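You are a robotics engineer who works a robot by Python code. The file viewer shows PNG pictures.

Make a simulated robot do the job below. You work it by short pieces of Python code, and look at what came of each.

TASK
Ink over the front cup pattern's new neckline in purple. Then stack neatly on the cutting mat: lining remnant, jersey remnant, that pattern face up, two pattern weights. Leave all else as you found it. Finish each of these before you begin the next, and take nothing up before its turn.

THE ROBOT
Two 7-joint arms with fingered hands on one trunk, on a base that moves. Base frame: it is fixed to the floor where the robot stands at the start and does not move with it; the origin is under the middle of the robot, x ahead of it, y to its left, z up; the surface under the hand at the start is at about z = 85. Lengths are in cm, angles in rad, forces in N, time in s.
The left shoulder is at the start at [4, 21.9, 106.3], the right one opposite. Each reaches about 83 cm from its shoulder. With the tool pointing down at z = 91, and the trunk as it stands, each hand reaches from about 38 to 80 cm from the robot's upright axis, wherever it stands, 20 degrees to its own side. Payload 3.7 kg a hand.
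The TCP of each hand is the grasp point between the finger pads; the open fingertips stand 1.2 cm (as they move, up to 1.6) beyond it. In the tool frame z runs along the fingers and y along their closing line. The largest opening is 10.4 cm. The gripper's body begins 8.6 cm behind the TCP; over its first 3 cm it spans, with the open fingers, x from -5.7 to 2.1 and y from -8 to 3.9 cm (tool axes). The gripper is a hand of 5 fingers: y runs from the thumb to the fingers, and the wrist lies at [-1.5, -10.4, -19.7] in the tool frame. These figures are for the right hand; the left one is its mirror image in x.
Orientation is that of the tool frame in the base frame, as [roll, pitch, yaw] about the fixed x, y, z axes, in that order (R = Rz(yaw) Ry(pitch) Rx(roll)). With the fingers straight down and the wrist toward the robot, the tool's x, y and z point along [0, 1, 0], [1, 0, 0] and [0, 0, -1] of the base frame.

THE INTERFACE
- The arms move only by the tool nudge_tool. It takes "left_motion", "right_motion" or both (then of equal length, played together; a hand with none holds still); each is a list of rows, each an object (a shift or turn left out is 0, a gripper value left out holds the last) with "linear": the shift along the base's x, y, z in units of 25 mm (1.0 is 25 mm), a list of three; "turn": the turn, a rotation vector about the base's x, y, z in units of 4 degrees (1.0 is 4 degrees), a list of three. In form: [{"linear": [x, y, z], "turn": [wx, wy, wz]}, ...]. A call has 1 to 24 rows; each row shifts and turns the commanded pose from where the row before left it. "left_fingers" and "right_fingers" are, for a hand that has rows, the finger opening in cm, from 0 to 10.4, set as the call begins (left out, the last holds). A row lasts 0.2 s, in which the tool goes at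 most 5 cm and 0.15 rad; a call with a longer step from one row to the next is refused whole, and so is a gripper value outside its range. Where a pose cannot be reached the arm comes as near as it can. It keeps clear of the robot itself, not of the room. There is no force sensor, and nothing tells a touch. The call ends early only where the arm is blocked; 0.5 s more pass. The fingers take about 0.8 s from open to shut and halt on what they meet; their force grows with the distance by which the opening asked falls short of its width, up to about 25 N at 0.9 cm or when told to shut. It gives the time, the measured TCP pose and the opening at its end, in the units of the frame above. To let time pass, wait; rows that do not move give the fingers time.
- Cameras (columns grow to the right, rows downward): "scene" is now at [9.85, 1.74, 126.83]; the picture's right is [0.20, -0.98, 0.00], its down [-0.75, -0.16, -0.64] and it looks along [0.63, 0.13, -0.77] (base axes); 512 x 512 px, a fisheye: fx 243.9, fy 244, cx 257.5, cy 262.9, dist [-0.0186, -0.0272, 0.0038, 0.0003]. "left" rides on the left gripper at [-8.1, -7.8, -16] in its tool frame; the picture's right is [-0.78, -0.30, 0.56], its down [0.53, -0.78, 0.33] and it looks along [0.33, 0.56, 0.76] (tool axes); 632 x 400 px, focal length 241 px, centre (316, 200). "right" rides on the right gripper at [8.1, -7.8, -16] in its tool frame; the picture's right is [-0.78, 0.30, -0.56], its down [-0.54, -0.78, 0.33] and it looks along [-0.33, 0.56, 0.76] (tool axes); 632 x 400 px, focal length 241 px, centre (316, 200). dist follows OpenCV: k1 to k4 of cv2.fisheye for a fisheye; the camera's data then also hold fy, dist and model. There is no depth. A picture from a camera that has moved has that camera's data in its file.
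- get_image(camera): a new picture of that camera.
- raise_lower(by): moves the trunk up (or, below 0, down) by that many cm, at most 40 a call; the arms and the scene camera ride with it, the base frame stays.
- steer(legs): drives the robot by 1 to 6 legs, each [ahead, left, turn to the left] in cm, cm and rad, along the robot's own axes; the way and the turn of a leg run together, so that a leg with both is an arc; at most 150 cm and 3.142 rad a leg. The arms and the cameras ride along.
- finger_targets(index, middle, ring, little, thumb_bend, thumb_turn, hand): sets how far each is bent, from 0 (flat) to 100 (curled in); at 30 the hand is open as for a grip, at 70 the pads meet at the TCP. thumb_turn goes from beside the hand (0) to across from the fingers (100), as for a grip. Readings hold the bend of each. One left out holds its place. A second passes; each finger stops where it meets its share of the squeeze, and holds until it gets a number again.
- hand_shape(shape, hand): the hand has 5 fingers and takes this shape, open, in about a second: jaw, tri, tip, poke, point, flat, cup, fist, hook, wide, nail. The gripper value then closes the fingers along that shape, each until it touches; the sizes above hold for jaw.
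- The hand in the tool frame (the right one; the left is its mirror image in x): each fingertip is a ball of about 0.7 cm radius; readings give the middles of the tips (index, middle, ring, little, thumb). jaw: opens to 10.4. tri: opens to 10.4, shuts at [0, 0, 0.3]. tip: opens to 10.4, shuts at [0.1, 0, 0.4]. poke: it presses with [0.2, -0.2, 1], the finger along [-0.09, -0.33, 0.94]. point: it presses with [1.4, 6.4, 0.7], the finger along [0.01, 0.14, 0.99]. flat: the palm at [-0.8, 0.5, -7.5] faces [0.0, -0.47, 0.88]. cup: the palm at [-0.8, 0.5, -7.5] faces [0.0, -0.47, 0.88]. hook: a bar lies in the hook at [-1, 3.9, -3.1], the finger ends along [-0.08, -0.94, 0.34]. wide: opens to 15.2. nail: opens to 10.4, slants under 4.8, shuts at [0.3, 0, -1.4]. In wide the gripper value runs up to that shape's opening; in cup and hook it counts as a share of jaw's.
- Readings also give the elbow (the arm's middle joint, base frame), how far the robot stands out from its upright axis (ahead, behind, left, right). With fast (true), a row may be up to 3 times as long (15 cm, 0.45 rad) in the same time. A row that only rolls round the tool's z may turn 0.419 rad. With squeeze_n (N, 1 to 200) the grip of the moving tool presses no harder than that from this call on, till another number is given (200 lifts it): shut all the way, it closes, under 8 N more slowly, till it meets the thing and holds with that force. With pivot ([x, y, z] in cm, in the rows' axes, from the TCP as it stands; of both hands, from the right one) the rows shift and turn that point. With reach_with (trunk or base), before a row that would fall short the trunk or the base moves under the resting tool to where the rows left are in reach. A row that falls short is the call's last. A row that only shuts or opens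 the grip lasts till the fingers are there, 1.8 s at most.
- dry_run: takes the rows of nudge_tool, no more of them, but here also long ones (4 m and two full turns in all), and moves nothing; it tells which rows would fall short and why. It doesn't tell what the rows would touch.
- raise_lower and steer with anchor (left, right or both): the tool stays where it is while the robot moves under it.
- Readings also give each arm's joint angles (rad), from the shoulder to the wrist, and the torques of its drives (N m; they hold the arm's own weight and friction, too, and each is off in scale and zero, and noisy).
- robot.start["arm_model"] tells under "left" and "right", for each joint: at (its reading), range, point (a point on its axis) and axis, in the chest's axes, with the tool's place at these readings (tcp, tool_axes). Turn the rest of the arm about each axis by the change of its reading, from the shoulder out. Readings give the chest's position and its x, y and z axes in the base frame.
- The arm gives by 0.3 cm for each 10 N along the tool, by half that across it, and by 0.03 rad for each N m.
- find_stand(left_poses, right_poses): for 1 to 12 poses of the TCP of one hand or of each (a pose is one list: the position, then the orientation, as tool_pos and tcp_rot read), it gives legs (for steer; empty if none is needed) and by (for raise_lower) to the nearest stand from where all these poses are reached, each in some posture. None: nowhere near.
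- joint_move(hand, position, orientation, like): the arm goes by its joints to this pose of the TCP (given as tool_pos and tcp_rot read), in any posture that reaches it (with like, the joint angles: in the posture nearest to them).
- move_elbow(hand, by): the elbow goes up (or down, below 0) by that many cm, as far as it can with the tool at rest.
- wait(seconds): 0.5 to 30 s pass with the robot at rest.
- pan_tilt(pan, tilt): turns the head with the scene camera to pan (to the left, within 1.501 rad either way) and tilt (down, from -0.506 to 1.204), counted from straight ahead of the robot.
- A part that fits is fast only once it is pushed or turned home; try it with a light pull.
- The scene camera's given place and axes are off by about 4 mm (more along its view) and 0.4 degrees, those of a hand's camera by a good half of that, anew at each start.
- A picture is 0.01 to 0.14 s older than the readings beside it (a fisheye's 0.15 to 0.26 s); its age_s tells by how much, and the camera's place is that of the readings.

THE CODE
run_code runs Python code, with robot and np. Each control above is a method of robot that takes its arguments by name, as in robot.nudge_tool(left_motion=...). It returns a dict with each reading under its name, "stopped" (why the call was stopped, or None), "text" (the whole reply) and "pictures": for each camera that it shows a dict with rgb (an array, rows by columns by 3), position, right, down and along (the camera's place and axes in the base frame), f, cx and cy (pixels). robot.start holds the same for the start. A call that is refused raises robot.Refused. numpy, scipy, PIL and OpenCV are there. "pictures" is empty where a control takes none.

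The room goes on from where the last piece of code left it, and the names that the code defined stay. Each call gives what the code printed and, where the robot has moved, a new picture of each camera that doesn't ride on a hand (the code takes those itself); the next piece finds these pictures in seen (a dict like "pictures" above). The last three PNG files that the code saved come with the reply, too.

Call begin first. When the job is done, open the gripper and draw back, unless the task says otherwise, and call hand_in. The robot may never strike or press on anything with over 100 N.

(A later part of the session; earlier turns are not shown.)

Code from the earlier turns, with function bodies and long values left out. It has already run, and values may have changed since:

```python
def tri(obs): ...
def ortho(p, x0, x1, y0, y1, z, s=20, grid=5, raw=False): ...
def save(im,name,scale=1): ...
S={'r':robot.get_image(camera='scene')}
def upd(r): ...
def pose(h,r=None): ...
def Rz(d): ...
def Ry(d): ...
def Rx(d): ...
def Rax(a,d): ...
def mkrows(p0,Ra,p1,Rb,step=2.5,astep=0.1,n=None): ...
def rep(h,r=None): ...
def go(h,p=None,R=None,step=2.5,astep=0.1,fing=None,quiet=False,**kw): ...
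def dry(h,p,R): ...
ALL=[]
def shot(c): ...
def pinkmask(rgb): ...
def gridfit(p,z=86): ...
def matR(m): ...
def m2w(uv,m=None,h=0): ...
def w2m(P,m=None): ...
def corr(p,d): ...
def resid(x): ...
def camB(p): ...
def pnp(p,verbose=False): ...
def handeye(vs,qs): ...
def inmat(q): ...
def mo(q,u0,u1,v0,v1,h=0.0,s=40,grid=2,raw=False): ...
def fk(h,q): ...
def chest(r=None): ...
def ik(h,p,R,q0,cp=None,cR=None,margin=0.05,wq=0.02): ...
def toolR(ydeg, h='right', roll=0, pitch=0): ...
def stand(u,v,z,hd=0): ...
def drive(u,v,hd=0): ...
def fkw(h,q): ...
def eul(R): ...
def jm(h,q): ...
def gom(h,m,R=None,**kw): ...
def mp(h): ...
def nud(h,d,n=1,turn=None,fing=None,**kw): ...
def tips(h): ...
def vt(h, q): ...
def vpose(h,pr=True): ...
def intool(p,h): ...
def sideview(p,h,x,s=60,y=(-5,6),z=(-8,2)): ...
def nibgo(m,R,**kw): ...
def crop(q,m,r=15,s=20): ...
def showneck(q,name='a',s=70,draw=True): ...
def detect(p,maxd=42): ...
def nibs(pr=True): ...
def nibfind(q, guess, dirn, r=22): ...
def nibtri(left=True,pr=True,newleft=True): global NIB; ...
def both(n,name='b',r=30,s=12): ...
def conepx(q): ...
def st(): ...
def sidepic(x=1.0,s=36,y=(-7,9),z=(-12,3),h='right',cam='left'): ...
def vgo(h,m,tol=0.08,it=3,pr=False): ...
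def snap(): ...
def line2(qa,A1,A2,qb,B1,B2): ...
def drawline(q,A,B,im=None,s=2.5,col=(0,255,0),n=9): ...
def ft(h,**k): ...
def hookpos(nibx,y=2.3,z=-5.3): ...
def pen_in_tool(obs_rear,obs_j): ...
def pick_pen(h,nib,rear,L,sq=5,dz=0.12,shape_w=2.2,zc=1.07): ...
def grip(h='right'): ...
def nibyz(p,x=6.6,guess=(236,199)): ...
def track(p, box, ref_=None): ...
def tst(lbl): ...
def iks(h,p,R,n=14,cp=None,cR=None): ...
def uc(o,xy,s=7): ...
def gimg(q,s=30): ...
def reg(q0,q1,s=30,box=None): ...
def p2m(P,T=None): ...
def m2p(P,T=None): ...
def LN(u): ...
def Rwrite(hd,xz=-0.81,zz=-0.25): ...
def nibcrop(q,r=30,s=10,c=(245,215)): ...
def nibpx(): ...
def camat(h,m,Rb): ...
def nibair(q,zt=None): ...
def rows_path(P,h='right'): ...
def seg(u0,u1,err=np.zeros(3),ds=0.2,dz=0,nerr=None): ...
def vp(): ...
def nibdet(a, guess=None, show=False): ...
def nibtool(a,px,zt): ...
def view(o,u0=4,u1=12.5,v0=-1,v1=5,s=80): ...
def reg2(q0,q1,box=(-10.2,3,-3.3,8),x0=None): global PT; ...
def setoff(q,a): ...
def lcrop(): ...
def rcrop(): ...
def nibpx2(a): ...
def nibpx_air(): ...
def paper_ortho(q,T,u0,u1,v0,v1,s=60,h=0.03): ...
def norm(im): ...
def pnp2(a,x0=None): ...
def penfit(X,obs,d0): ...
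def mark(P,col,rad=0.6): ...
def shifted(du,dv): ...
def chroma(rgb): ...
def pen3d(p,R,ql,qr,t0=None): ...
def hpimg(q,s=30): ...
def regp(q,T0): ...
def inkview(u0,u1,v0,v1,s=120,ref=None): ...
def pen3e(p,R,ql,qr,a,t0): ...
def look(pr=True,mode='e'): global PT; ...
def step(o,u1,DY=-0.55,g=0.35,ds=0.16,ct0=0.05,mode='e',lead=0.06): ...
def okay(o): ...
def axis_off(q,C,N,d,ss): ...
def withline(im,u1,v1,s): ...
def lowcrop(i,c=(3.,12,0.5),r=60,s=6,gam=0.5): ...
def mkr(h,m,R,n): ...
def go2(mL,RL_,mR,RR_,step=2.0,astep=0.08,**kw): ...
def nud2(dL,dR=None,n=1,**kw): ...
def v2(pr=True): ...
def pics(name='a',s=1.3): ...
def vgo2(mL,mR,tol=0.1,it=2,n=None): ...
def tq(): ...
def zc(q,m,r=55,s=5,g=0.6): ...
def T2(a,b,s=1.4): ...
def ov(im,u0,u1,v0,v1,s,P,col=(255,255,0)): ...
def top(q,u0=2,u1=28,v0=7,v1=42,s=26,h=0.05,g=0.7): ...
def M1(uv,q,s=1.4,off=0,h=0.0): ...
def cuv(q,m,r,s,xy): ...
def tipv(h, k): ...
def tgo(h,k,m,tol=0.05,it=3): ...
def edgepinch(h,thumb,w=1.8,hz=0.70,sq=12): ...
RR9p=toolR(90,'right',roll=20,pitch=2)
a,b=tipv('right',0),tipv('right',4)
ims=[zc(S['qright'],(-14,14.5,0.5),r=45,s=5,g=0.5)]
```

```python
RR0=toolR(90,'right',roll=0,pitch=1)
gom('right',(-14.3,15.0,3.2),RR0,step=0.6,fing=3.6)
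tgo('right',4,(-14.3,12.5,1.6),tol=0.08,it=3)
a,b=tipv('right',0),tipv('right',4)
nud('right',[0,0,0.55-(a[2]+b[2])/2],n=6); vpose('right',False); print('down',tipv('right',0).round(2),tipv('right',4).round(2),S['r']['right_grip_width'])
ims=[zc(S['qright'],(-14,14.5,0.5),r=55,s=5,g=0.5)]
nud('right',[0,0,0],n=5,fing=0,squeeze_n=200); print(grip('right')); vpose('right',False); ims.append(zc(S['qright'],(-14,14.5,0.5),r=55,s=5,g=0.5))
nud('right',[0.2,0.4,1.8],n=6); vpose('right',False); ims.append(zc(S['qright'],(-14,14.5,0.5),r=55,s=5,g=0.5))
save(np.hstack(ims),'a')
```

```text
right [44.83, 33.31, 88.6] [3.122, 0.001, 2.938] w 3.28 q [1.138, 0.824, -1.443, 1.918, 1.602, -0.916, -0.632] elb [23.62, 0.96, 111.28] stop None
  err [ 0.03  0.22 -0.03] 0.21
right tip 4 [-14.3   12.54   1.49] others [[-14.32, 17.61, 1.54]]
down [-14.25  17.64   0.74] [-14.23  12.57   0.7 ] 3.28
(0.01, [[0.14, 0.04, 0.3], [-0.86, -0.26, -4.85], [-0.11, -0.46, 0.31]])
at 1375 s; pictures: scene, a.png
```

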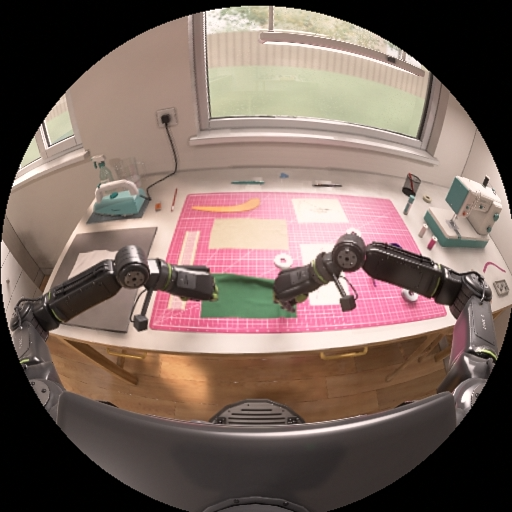

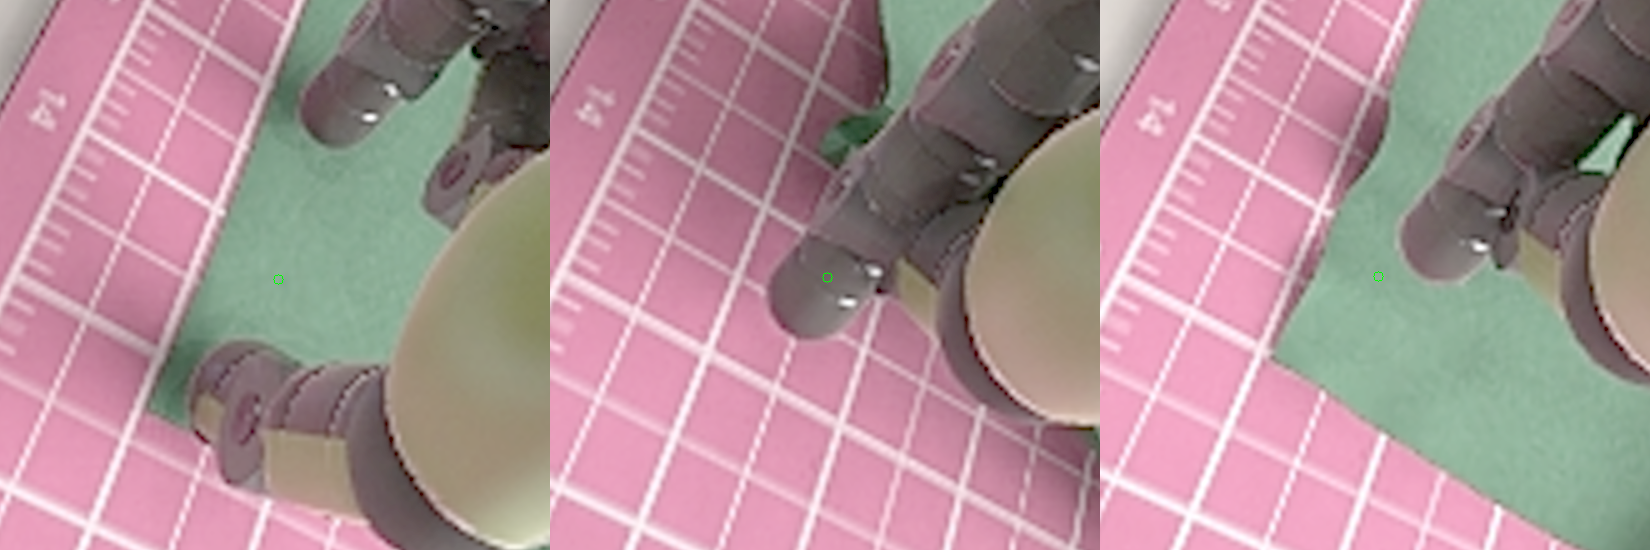

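```python
nud('right',[0,0,0],n=3,fing=4.5); nud('right',[0,0,0],n=2,fing=3.5)
vpose('right'); save(top(S['qright'],-20,-6,7,25,s=40),'c')
tgo('right',4,(-14.2,12.9,1.6),tol=0.08,it=3)
a,b=tipv('right',0),tipv('right',4)
nud('right',[0,0,0.58-(a[2]+b[2])/2],n=6); vpose('right',False); print('down',tipv('right',0).round(2),tipv('right',4).round(2),S['r']['right_grip_width'])
ims=[zc(S['qright'],(-14,14.5,0.5),r=55,s=5,g=0.5)]
nud('right',[0,0,0],n=4,fing=0.7); print(grip('right')); vpose('right',False); ims.append(zc(S['qright'],(-14,14.5,0.5),r=55,s=5,g=0.5))
vpose('left',False); ims.append(zc(S['qleft'],(-14,14.5,0.5),r=55,s=5,g=0.5))
save(np.hstack(ims),'a')
```

```text
vis [-14.032  15.54    2.773] n 69 read [-13.86  15.59   2.72] rot [ 0.07 -0.12 -0.05]
right tip 4 [-14.2   12.92   1.58] others [[-14.05, 17.87, 1.69]]
down [-14.03  17.95   0.8 ] [-14.19  13.     0.7 ] 3.38
(0.55, [[0.21, 0.09, 0.17], [-0.9, -0.45, -5.31], [-0.04, -0.57, 0.01]])
at 1382 s; pictures: scene, c.png, a.png
```

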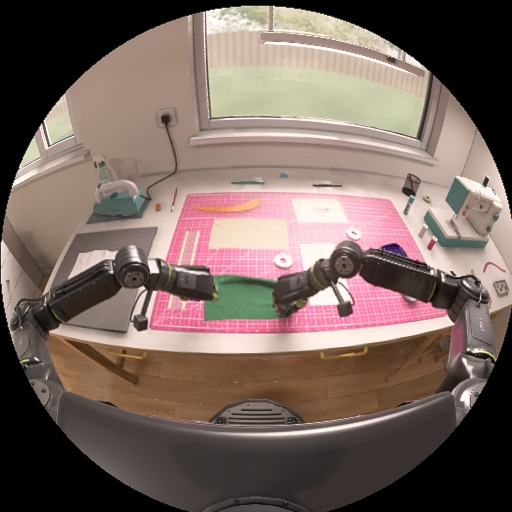

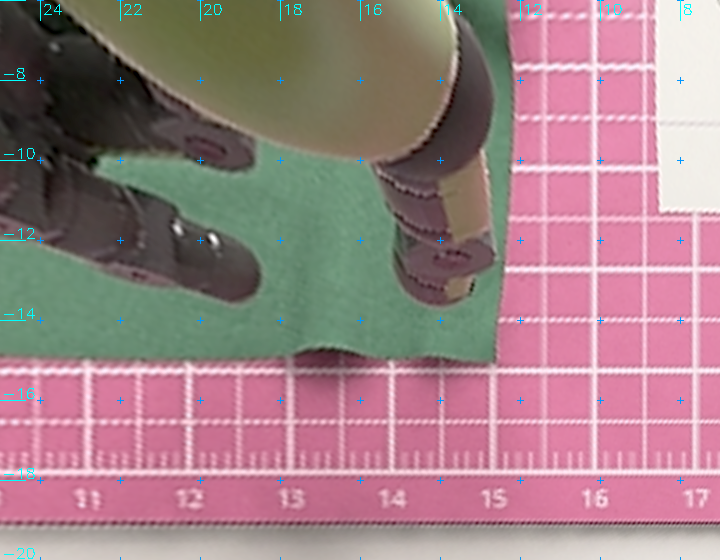

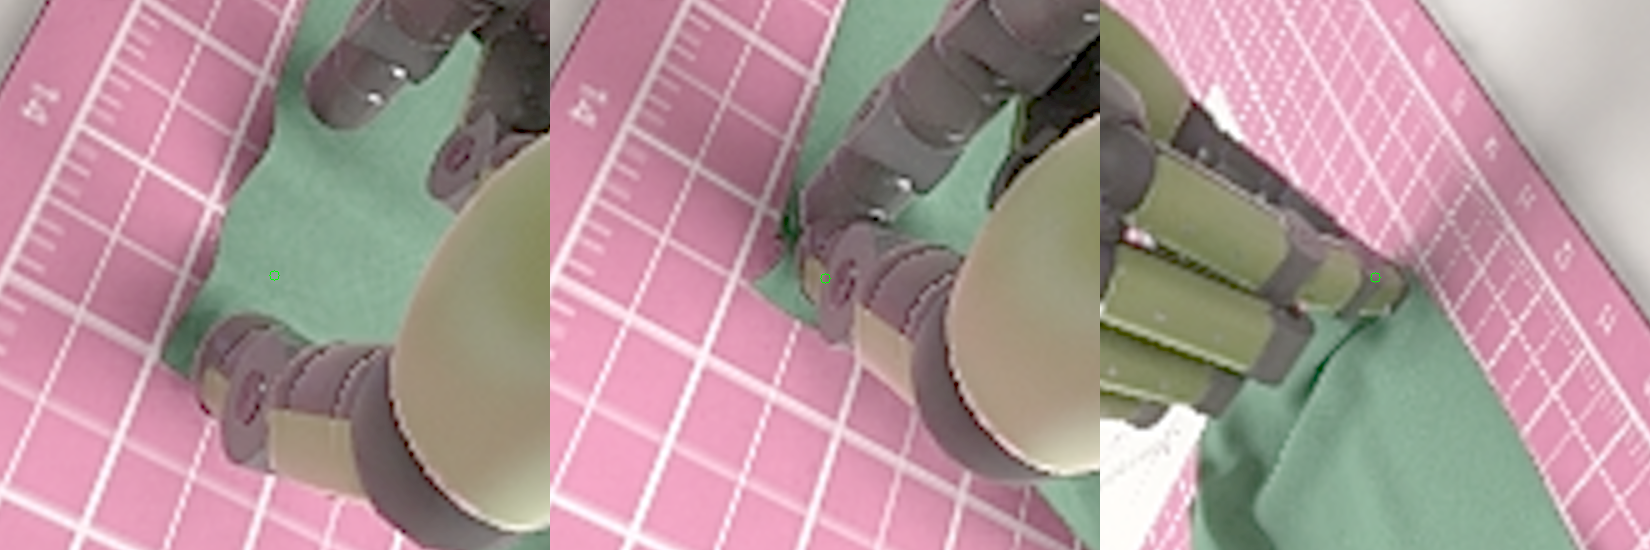

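```python
nud('right',[0,0,0.1],n=4,fing=0,squeeze_n=8); print(grip('right'))
nud('right',[0.2,0.4,1.9],n=8); print(grip('right'))
v2(); save(np.hstack([zc(S['qright'],(-14,15.5,1.5),r=55,s=6,g=0.5),zc(S['qleft'],(-14,15.5,1.5),r=55,s=6,g=0.5)]),'a')
```

```text
(0.33, [[0.19, 0.06, 0.23], [-0.87, -0.18, -5.75], [-0.11, -0.72, 0.09]])
(0.0, [[0.25, 0.33, 0.48], [-0.81, -0.42, -4.9], [-0.14, -0.52, 0.32]])
left vis [-11.95  35.9    4.91] read [-11.85  36.15   4.94] n 50 w 2.13 q [0.895, 1.002, -1.169, 2.117, 1.271, -0.874, -0.681] elb h 24.0
right vis [-13.9   15.83   2.85] read [-13.72  15.83   2.9 ] n 64 w 0.0 q [1.143, 0.794, -1.45, 1.89, 1.599, -0.913, -0.63] elb h 25.9
at 1386 s; pictures: scene, a.png
```

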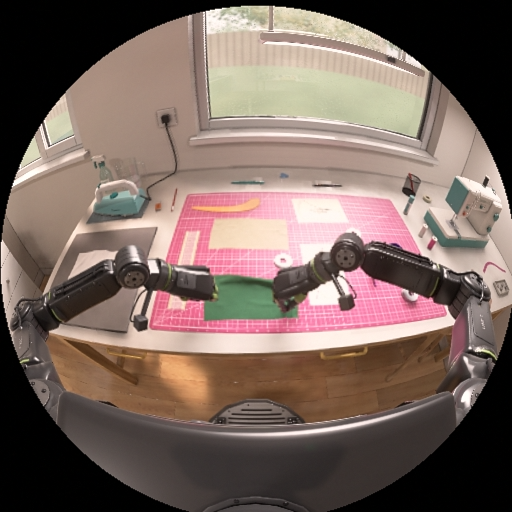

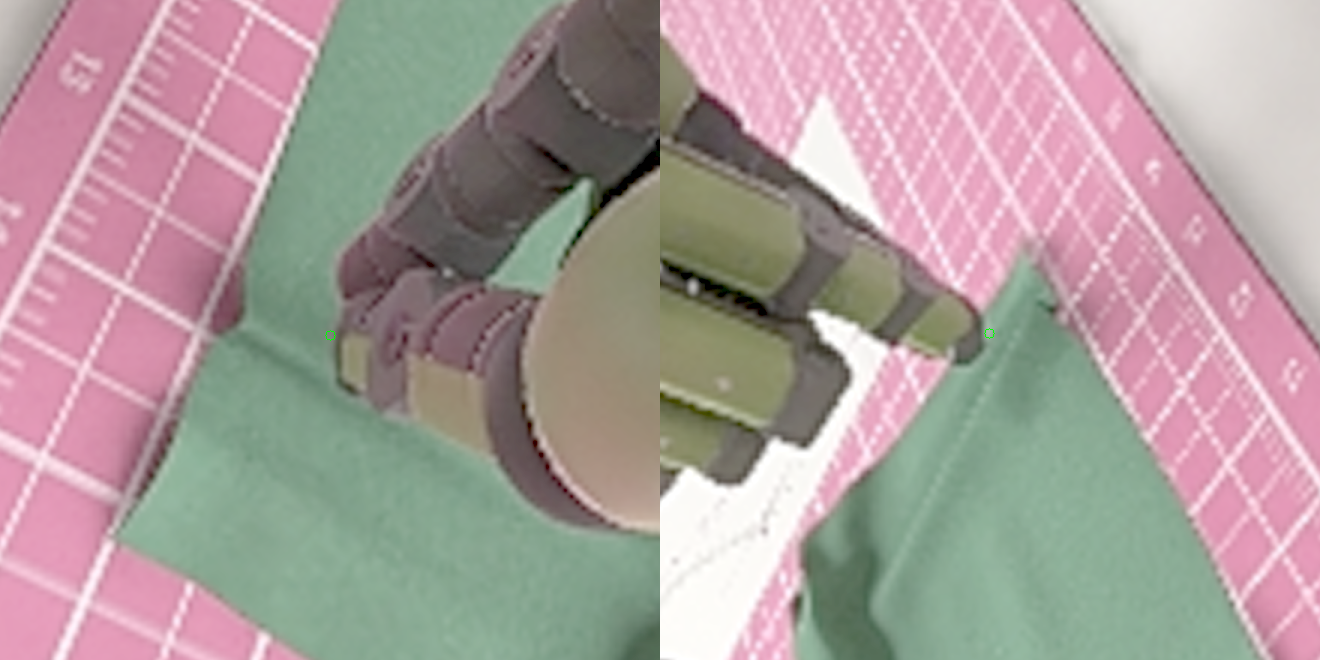

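```python
nud('right',[-1.5,0,1.0],n=3,fing=3.5); v2()
save(np.vstack([top(S['qleft'],-20,2),top(S['qright'],-20,2)]),'a'); save(zc(S['qright'],(-14,14.5,0.5),r=55,s=8,g=0.5),'b')
```

```text
left vis [-11.95  35.9    4.91] read [-11.85  36.15   4.94] n 52 w 2.13 q [0.895, 1.002, -1.169, 2.117, 1.271, -0.874, -0.682] elb h 24.0
right vis [-15.39  15.76   3.99] read [-15.15  15.77   4.04] n 54 w 3.36 q [1.154, 0.824, -1.447, 1.965, 1.576, -0.918, -0.571] elb h 26.1
at 1389 s; pictures: scene, a.png, b.png
```

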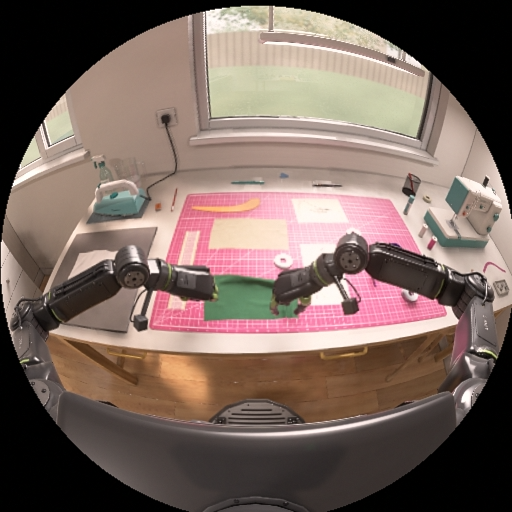

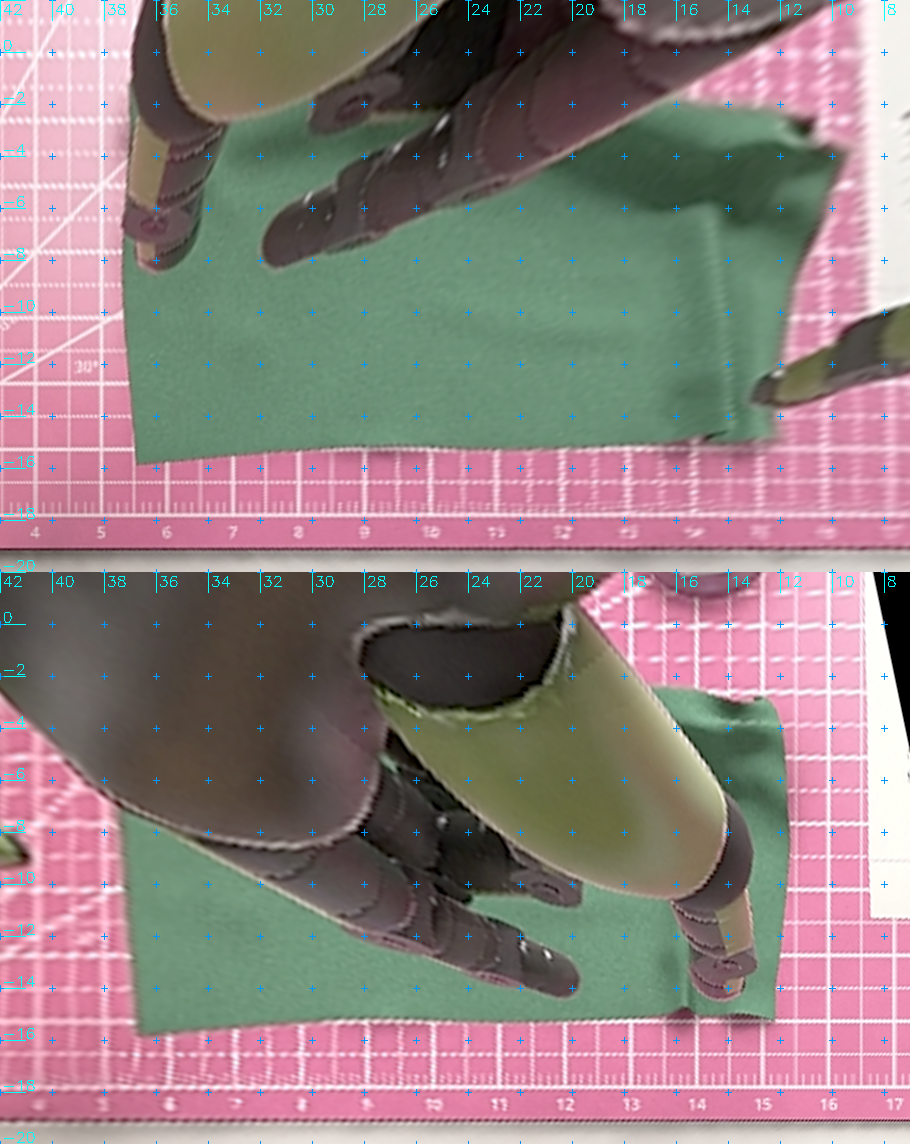

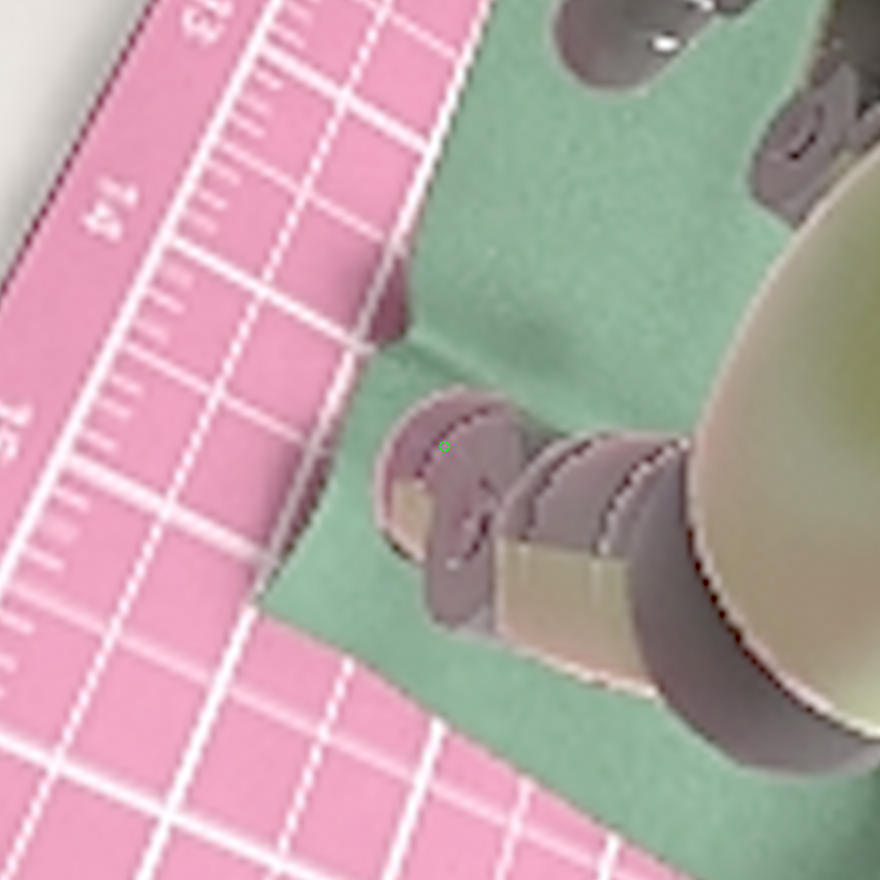

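```python
tgo('right',4,(-14.3,12.55,1.5),tol=0.08,it=3)
a,b=tipv('right',0),tipv('right',4)
nud('right',[0,0,0.70-(a[2]+b[2])/2],n=6); vpose('right',False); print('down',tipv('right',0).round(2),tipv('right',4).round(2),S['r']['right_grip_width'])
ims=[zc(S['qright'],(-14,14.8,0.5),r=45,s=5,g=0.5)]
for w,dz in ((2.3,0),(1.3,0.05)):
    nud('right',[0,0,dz],n=2,fing=w,squeeze_n=12); vpose('right',False); print(w,tipv('right',0).round(2),tipv('right',4).round(2),S['r']['right_grip_width']); ims.append(zc(S['qright'],(-14,14.8,0.5),r=45,s=5,g=0.5))
save(np.hstack(ims),'a')
```

```text
right tip 4 [-14.3   12.53   1.52] others [[-14.36, 17.57, 1.47]]
down [-14.35  17.62   0.74] [-14.29  12.58   0.79] 3.45
2.3 [-14.46  16.26   0.83] [-14.4   13.72   0.83] 1.89
1.3 [-14.55  15.71   0.79] [-14.37  14.16   0.99] 0.89
at 1395 s; pictures: scene, a.png
```

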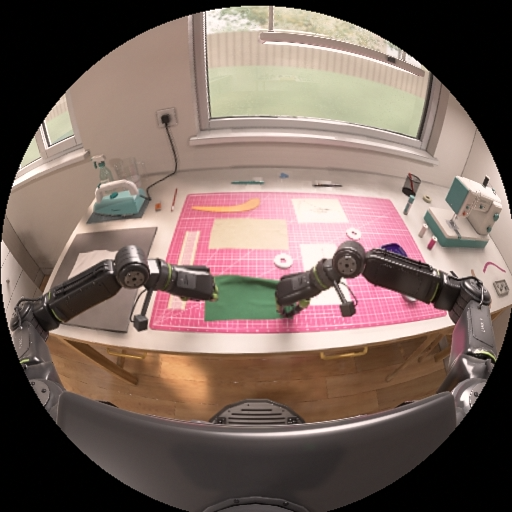

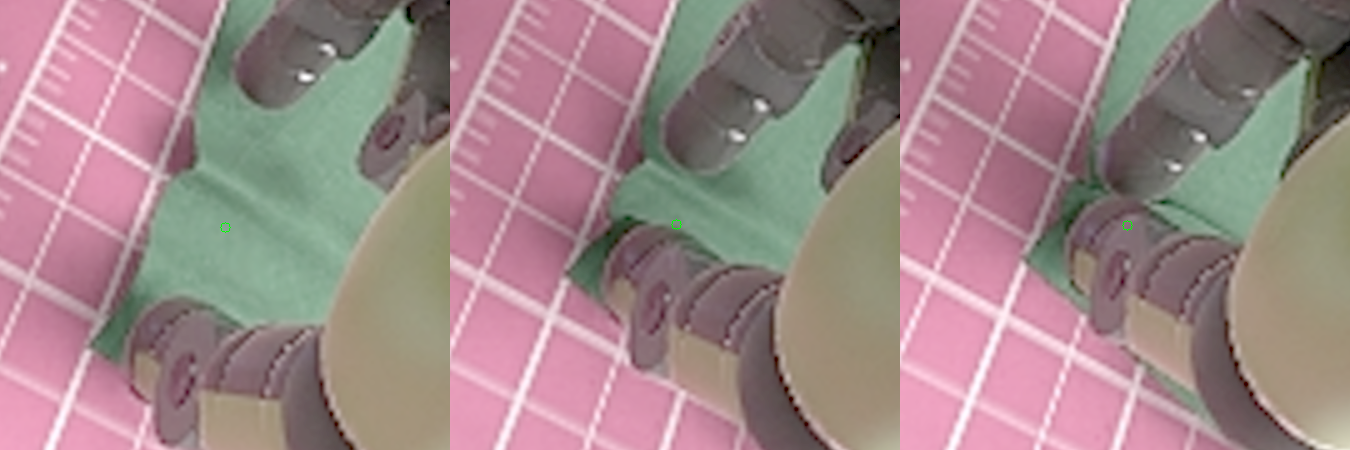

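```python
nud('right',[0,0,0],n=4,fing=0,squeeze_n=12); print(grip('right'))
nud('right',[0.2,0.4,1.9],n=8); print(grip('right'))
v2(); save(np.hstack([zc(S['qright'],(-14,15.5,1.5),r=55,s=6,g=0.5),zc(S['qleft'],(-14,15.5,1.5),r=55,s=6,g=0.5)]),'a')
```

```text
(0.45, [[0.33, 0.31, 0.23], [-0.88, -0.32, -5.75], [-0.04, -0.42, 0.1]])
(0.0, [[0.25, 0.4, 0.34], [-0.84, -0.39, -5.03], [-0.03, -0.45, 0.28]])
left vis [-11.94  35.91   4.9 ] read [-11.84  36.16   4.93] n 46 w 2.13 q [0.895, 1.002, -1.169, 2.115, 1.269, -0.873, -0.682] elb h 24.0
right vis [-14.17  15.46   2.9 ] read [-14.    15.42   2.96] n 62 w 0.0 q [1.152, 0.81, -1.464, 1.902, 1.604, -0.902, -0.634] elb h 26.0
at 1399 s; pictures: scene, a.png
```

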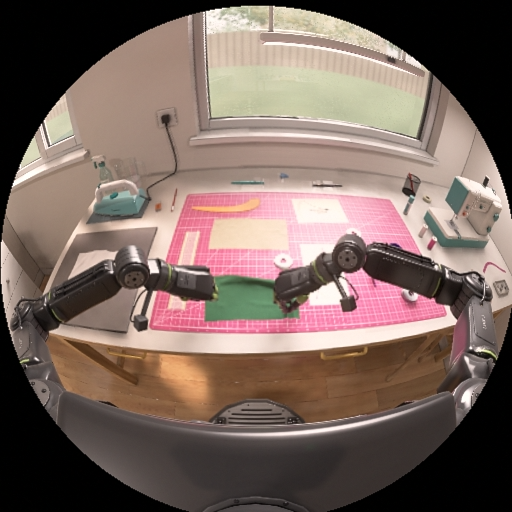

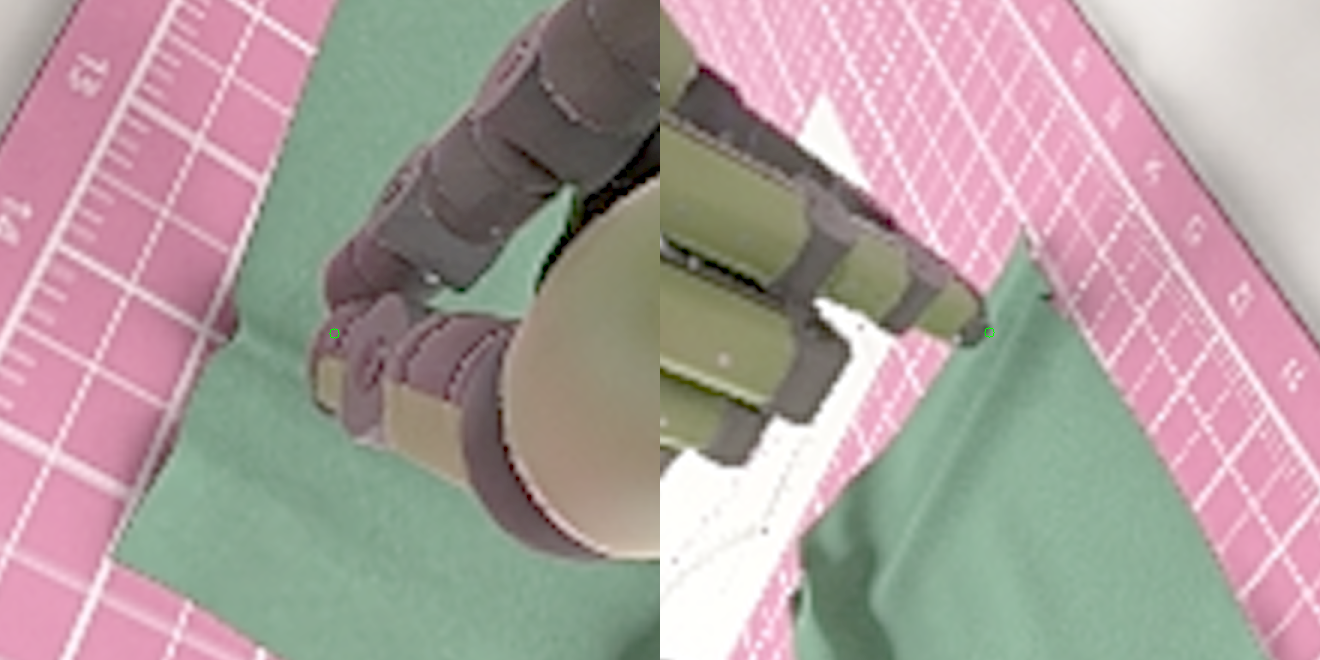

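```python
nud('right',[0,0,0],n=3,fing=4.3,squeeze_n=200)
tgo('right',4,(-14.2,12.6,1.5),tol=0.1,it=3)
a,b=tipv('right',0),tipv('right',4)
nud('right',[0,0,0.64-(a[2]+b[2])/2],n=6)
nud('right',[0,0.55,0],n=3,fing=5.5)
vpose('right',False); print('spread',tipv('right',0).round(2),tipv('right',4).round(2),S['r']['right_grip_width'])
ims=[zc(S['qright'],(-14,15.8,0.5),r=55,s=4,g=0.5)]
for w in (4.3,3.2):
    nud('right',[0,0,0.02],n=2,fing=w,squeeze_n=12); vpose('right',False); print(w,tipv('right',0).round(2),tipv('right',4).round(2),S['r']['right_grip_width']); ims.append(zc(S['qright'],(-14,15.8,0.5),r=55,s=4,g=0.5))
save(np.hstack(ims),'a',1.3)
```

```text
right tip 4 [-14.26  12.65   1.47] others [[-14.41, 18.43, 1.41]]
spread [-14.27  19.51   0.71] [-14.29  12.14   0.68] 5.8
4.3 [-14.35  19.02   0.73] [-14.26  13.2    0.7 ] 3.92
3.2 [-14.29  18.39   0.93] [-14.27  13.92   0.95] 3.26
at 1407 s; pictures: scene, a.png
```

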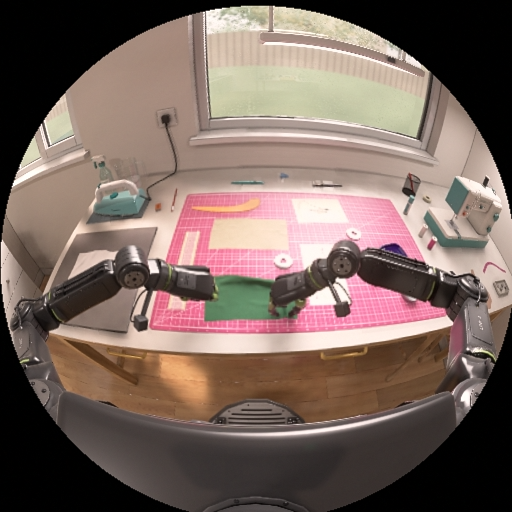

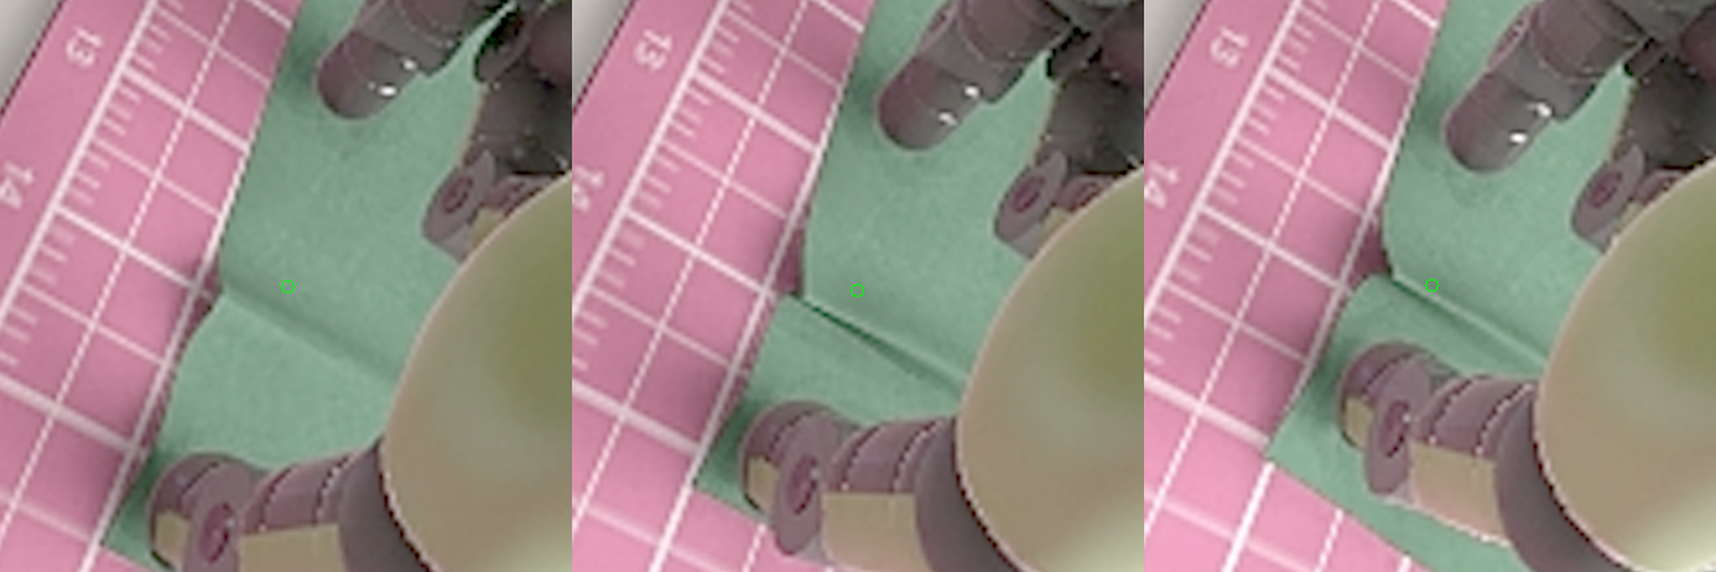

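```python
nud('right',[0,0,-0.22],n=2); vpose('right',False); print(tipv('right',0).round(2),tipv('right',4).round(2))
ims=[]
nud('right',[0,0,0.0],n=2,fing=1.8); vpose('right',False); print(tipv('right',0).round(2),tipv('right',4).round(2)); ims.append(zc(S['qright'],(-14,15.8,0.5),r=55,s=4,g=0.5))
nud('right',[0,0,0.05],n=4,fing=0,squeeze_n=12); print(grip('right')); vpose('right',False); ims.append(zc(S['qright'],(-14,15.8,0.5),r=55,s=4,g=0.5))
nud('right',[0.2,0.4,1.9],n=8); print(grip('right')); v2(); ims.append(zc(S['qright'],(-14,15.8,0.5),r=55,s=4,g=0.5)); ims.append(zc(S['qleft'],(-14,15.8,0.5),r=55,s=4,g=0.5))
save(np.hstack(ims),'a',1.0)
```

```text
[-14.26  18.5    0.63] [-14.34  13.83   0.66]
[-14.51  17.01   0.74] [-14.47  15.46   0.74]
(0.66, [[0.07, 0.69, 0.33], [-0.8, -0.18, -5.8], [-0.04, -0.61, 0.18]])
(0.66, [[0.07, 0.69, 0.33], [-0.8, -0.18, -5.8], [-0.04, -0.61, 0.18]])
left vis [-11.95  35.9    4.91] read [-11.85  36.15   4.94] n 50 w 2.13 q [0.895, 1.002, -1.169, 2.117, 1.269, -0.874, -0.682] elb h 24.0
right vis [-14.06  16.48   2.79] read [-13.88  16.49   3.  ] n 66 w 0.66 q [1.147, 0.777, -1.459, 1.89, 1.58, -0.909, -0.604] elb h 25.7
at 1414 s; pictures: scene, a.png
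```

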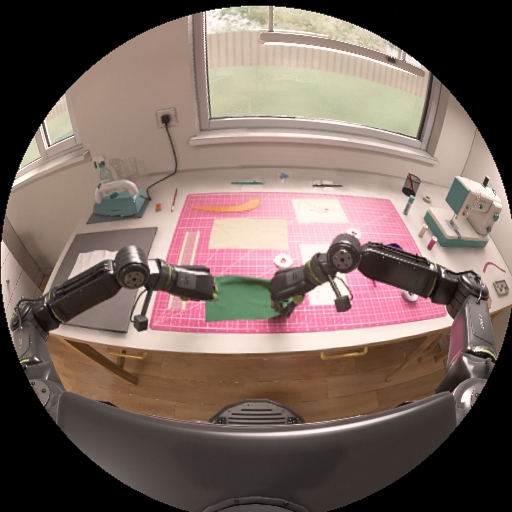

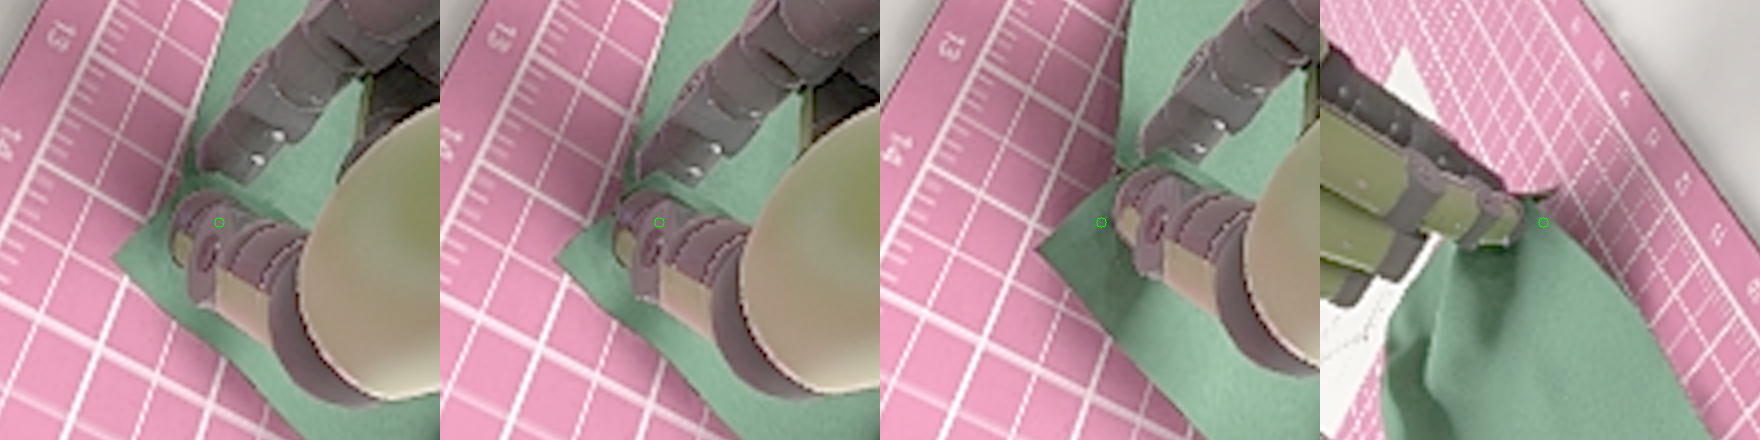

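```python
nud('right',[0,0.5,-1.0],n=4)
RL0=toolR(-90,'left',roll=0,pitch=1)
gom('left',(-14.5,33.5,3.6),RL0,step=0.8,fing=4.6)
v2(); save(np.vstack([top(S['qleft'],-20,2),top(S['qright'],-20,2)]),'a')
```

```text
left [48.21, 51.1, 89.07] [3.127, 0.002, -0.208] w 4.72 q [0.942, 0.86, -1.185, 1.955, 1.546, -1.063, -0.654] elb [40.02, 88.26, 108.73] stop None
  err [-0.19 -0.13  0.04] 0.22
left vis [-14.82  33.19   3.69] read [-14.66  33.33   3.64] n 48 w 4.72 q [0.942, 0.86, -1.185, 1.955, 1.546, -1.063, -0.654] elb h 23.3
right vis [-14.04  16.93   1.76] read [-13.78  16.89   1.88] n 63 w 0.66 q [1.129, 0.759, -1.468, 1.874, 1.56, -0.894, -0.604] elb h 25.2
at 1419 s; pictures: scene, a.png
```

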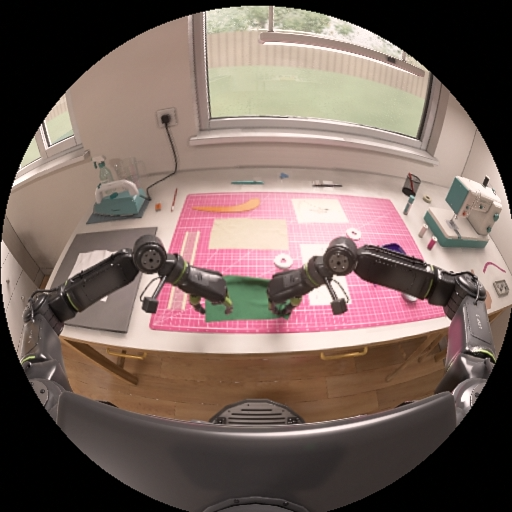

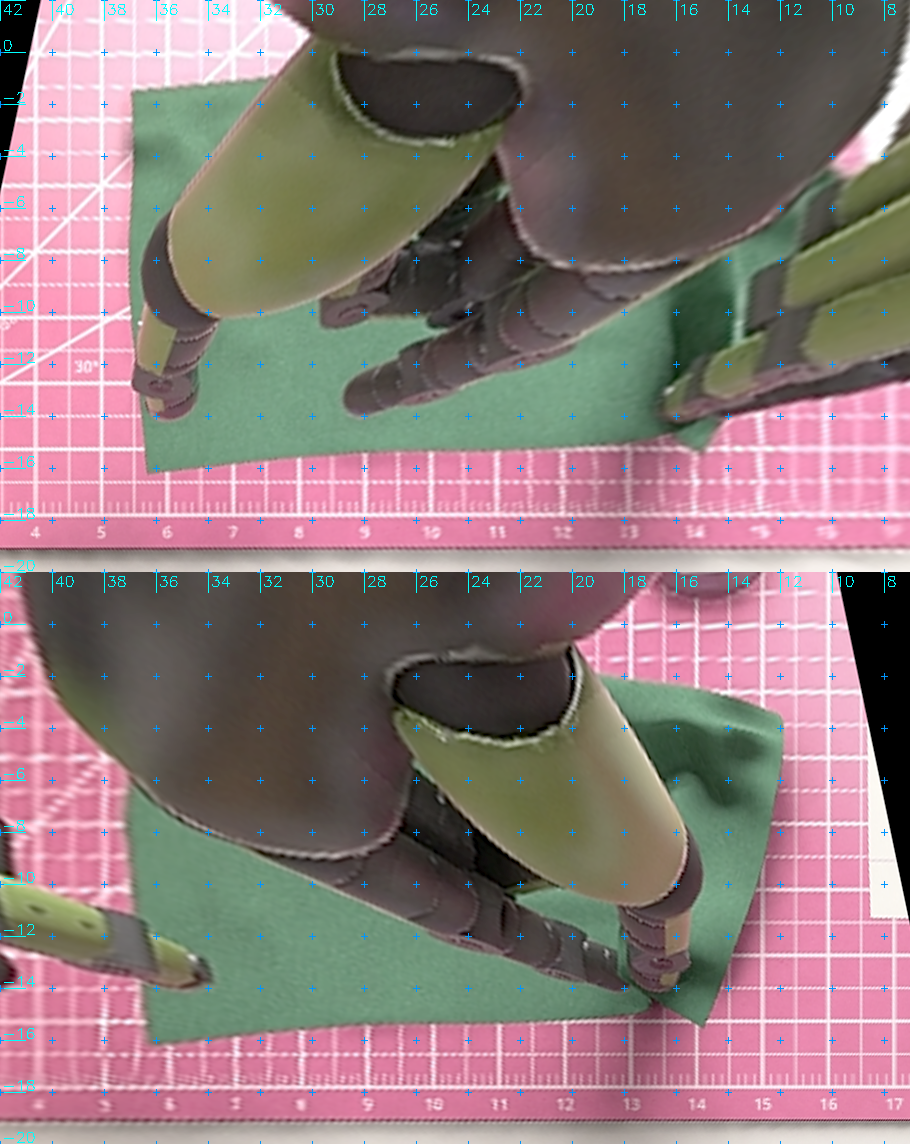

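```python
tgo('left',4,(-14.9,35.85,1.5),tol=0.08,it=3)
a,b=tipv('left',0),tipv('left',4)
nud('left',[0,0,0.60-(a[2]+b[2])/2],n=6); vpose('left',False); print('down',tipv('left',0).round(2),tipv('left',4).round(2),S['r']['left_grip_width'])
c=(-15,32.5,0.5); ims=[zc(S['qleft'],c,r=55,s=4,g=0.5)]
nud('left',[0,-1.3,0.0],n=2,fing=1.8,squeeze_n=200); vpose('left',False); print(tipv('left',0).round(2),tipv('left',4).round(2),grip('left')); ims.append(zc(S['qleft'],c,r=55,s=4,g=0.5))
vpose('right',False); ims.append(zc(S['qright'],c,r=55,s=4,g=0.5))
save(np.hstack(ims),'a',1.3)
```

```text
left tip 4 [-14.87  35.85   1.5 ] others [[-14.97, 29.78, 1.44]]
down [-14.98  29.75   0.68] [-14.88  35.82   0.74] 4.72
[-14.93  29.78   0.79] [-14.94  33.09   0.85] (2.34, [[-0.06, 1.62, 0.34], [0.97, -0.35, -4.83], [-0.09, -1.68, 0.22]])
at 1434 s; pictures: scene, a.png
```

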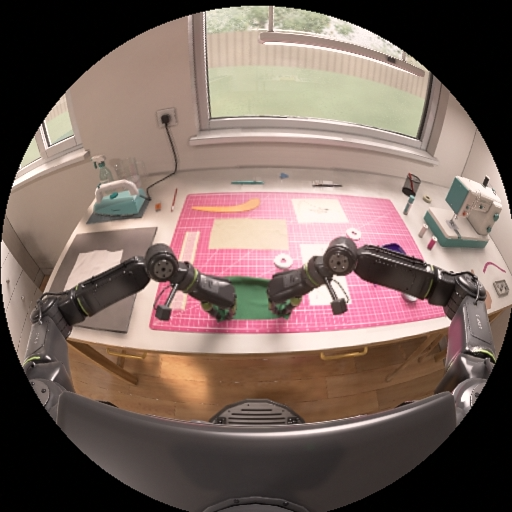

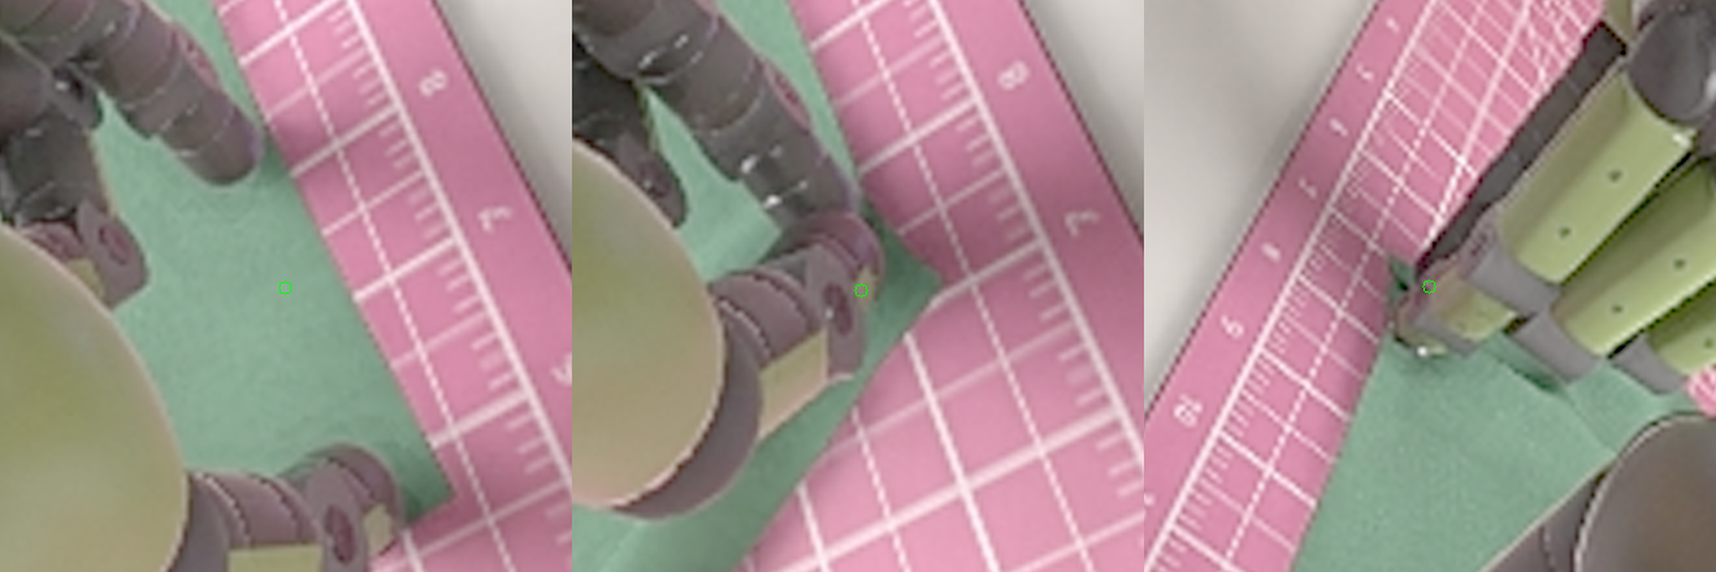

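```python
nud('left',[0,0,0.05],n=4,fing=0,squeeze_n=12); print(grip('left'))
nud2([0.4,-0.1,2.2],[0.3,0,1.4],n=8); print(grip('left'),grip('right'))
v2(); pics('b',1.4); save(np.hstack([zc(S['qleft'],(-14.5,31.5,2),r=55,s=6,g=0.5),zc(S['qright'],(-14.5,31.5,2),r=55,s=6,g=0.5)]),'a')
```

```text
(0.88, [[-0.23, 0.37, 0.11], [0.75, -0.35, -5.86], [-0.08, -0.63, 0.09]])
(0.02, [[-0.55, 0.32, 0.33], [0.97, -0.3, -5.29], [-0.02, -0.48, 0.25]]) (0.66, [[0.07, 0.69, 0.33], [-0.8, -0.18, -5.8], [-0.04, -0.61, 0.18]])
left vis [-14.41  31.34   3.45] read [-14.31  31.52   3.45] n 49 w 0.02 q [0.944, 0.801, -1.189, 1.932, 1.506, -1.07, -0.616] elb h 22.2
right vis [-13.8   16.94   3.22] read [-13.56  16.95   3.31] n 65 w 0.66 q [1.154, 0.761, -1.45, 1.885, 1.58, -0.92, -0.592] elb h 25.5
at 1445 s; pictures: scene, b.png, a.png
```

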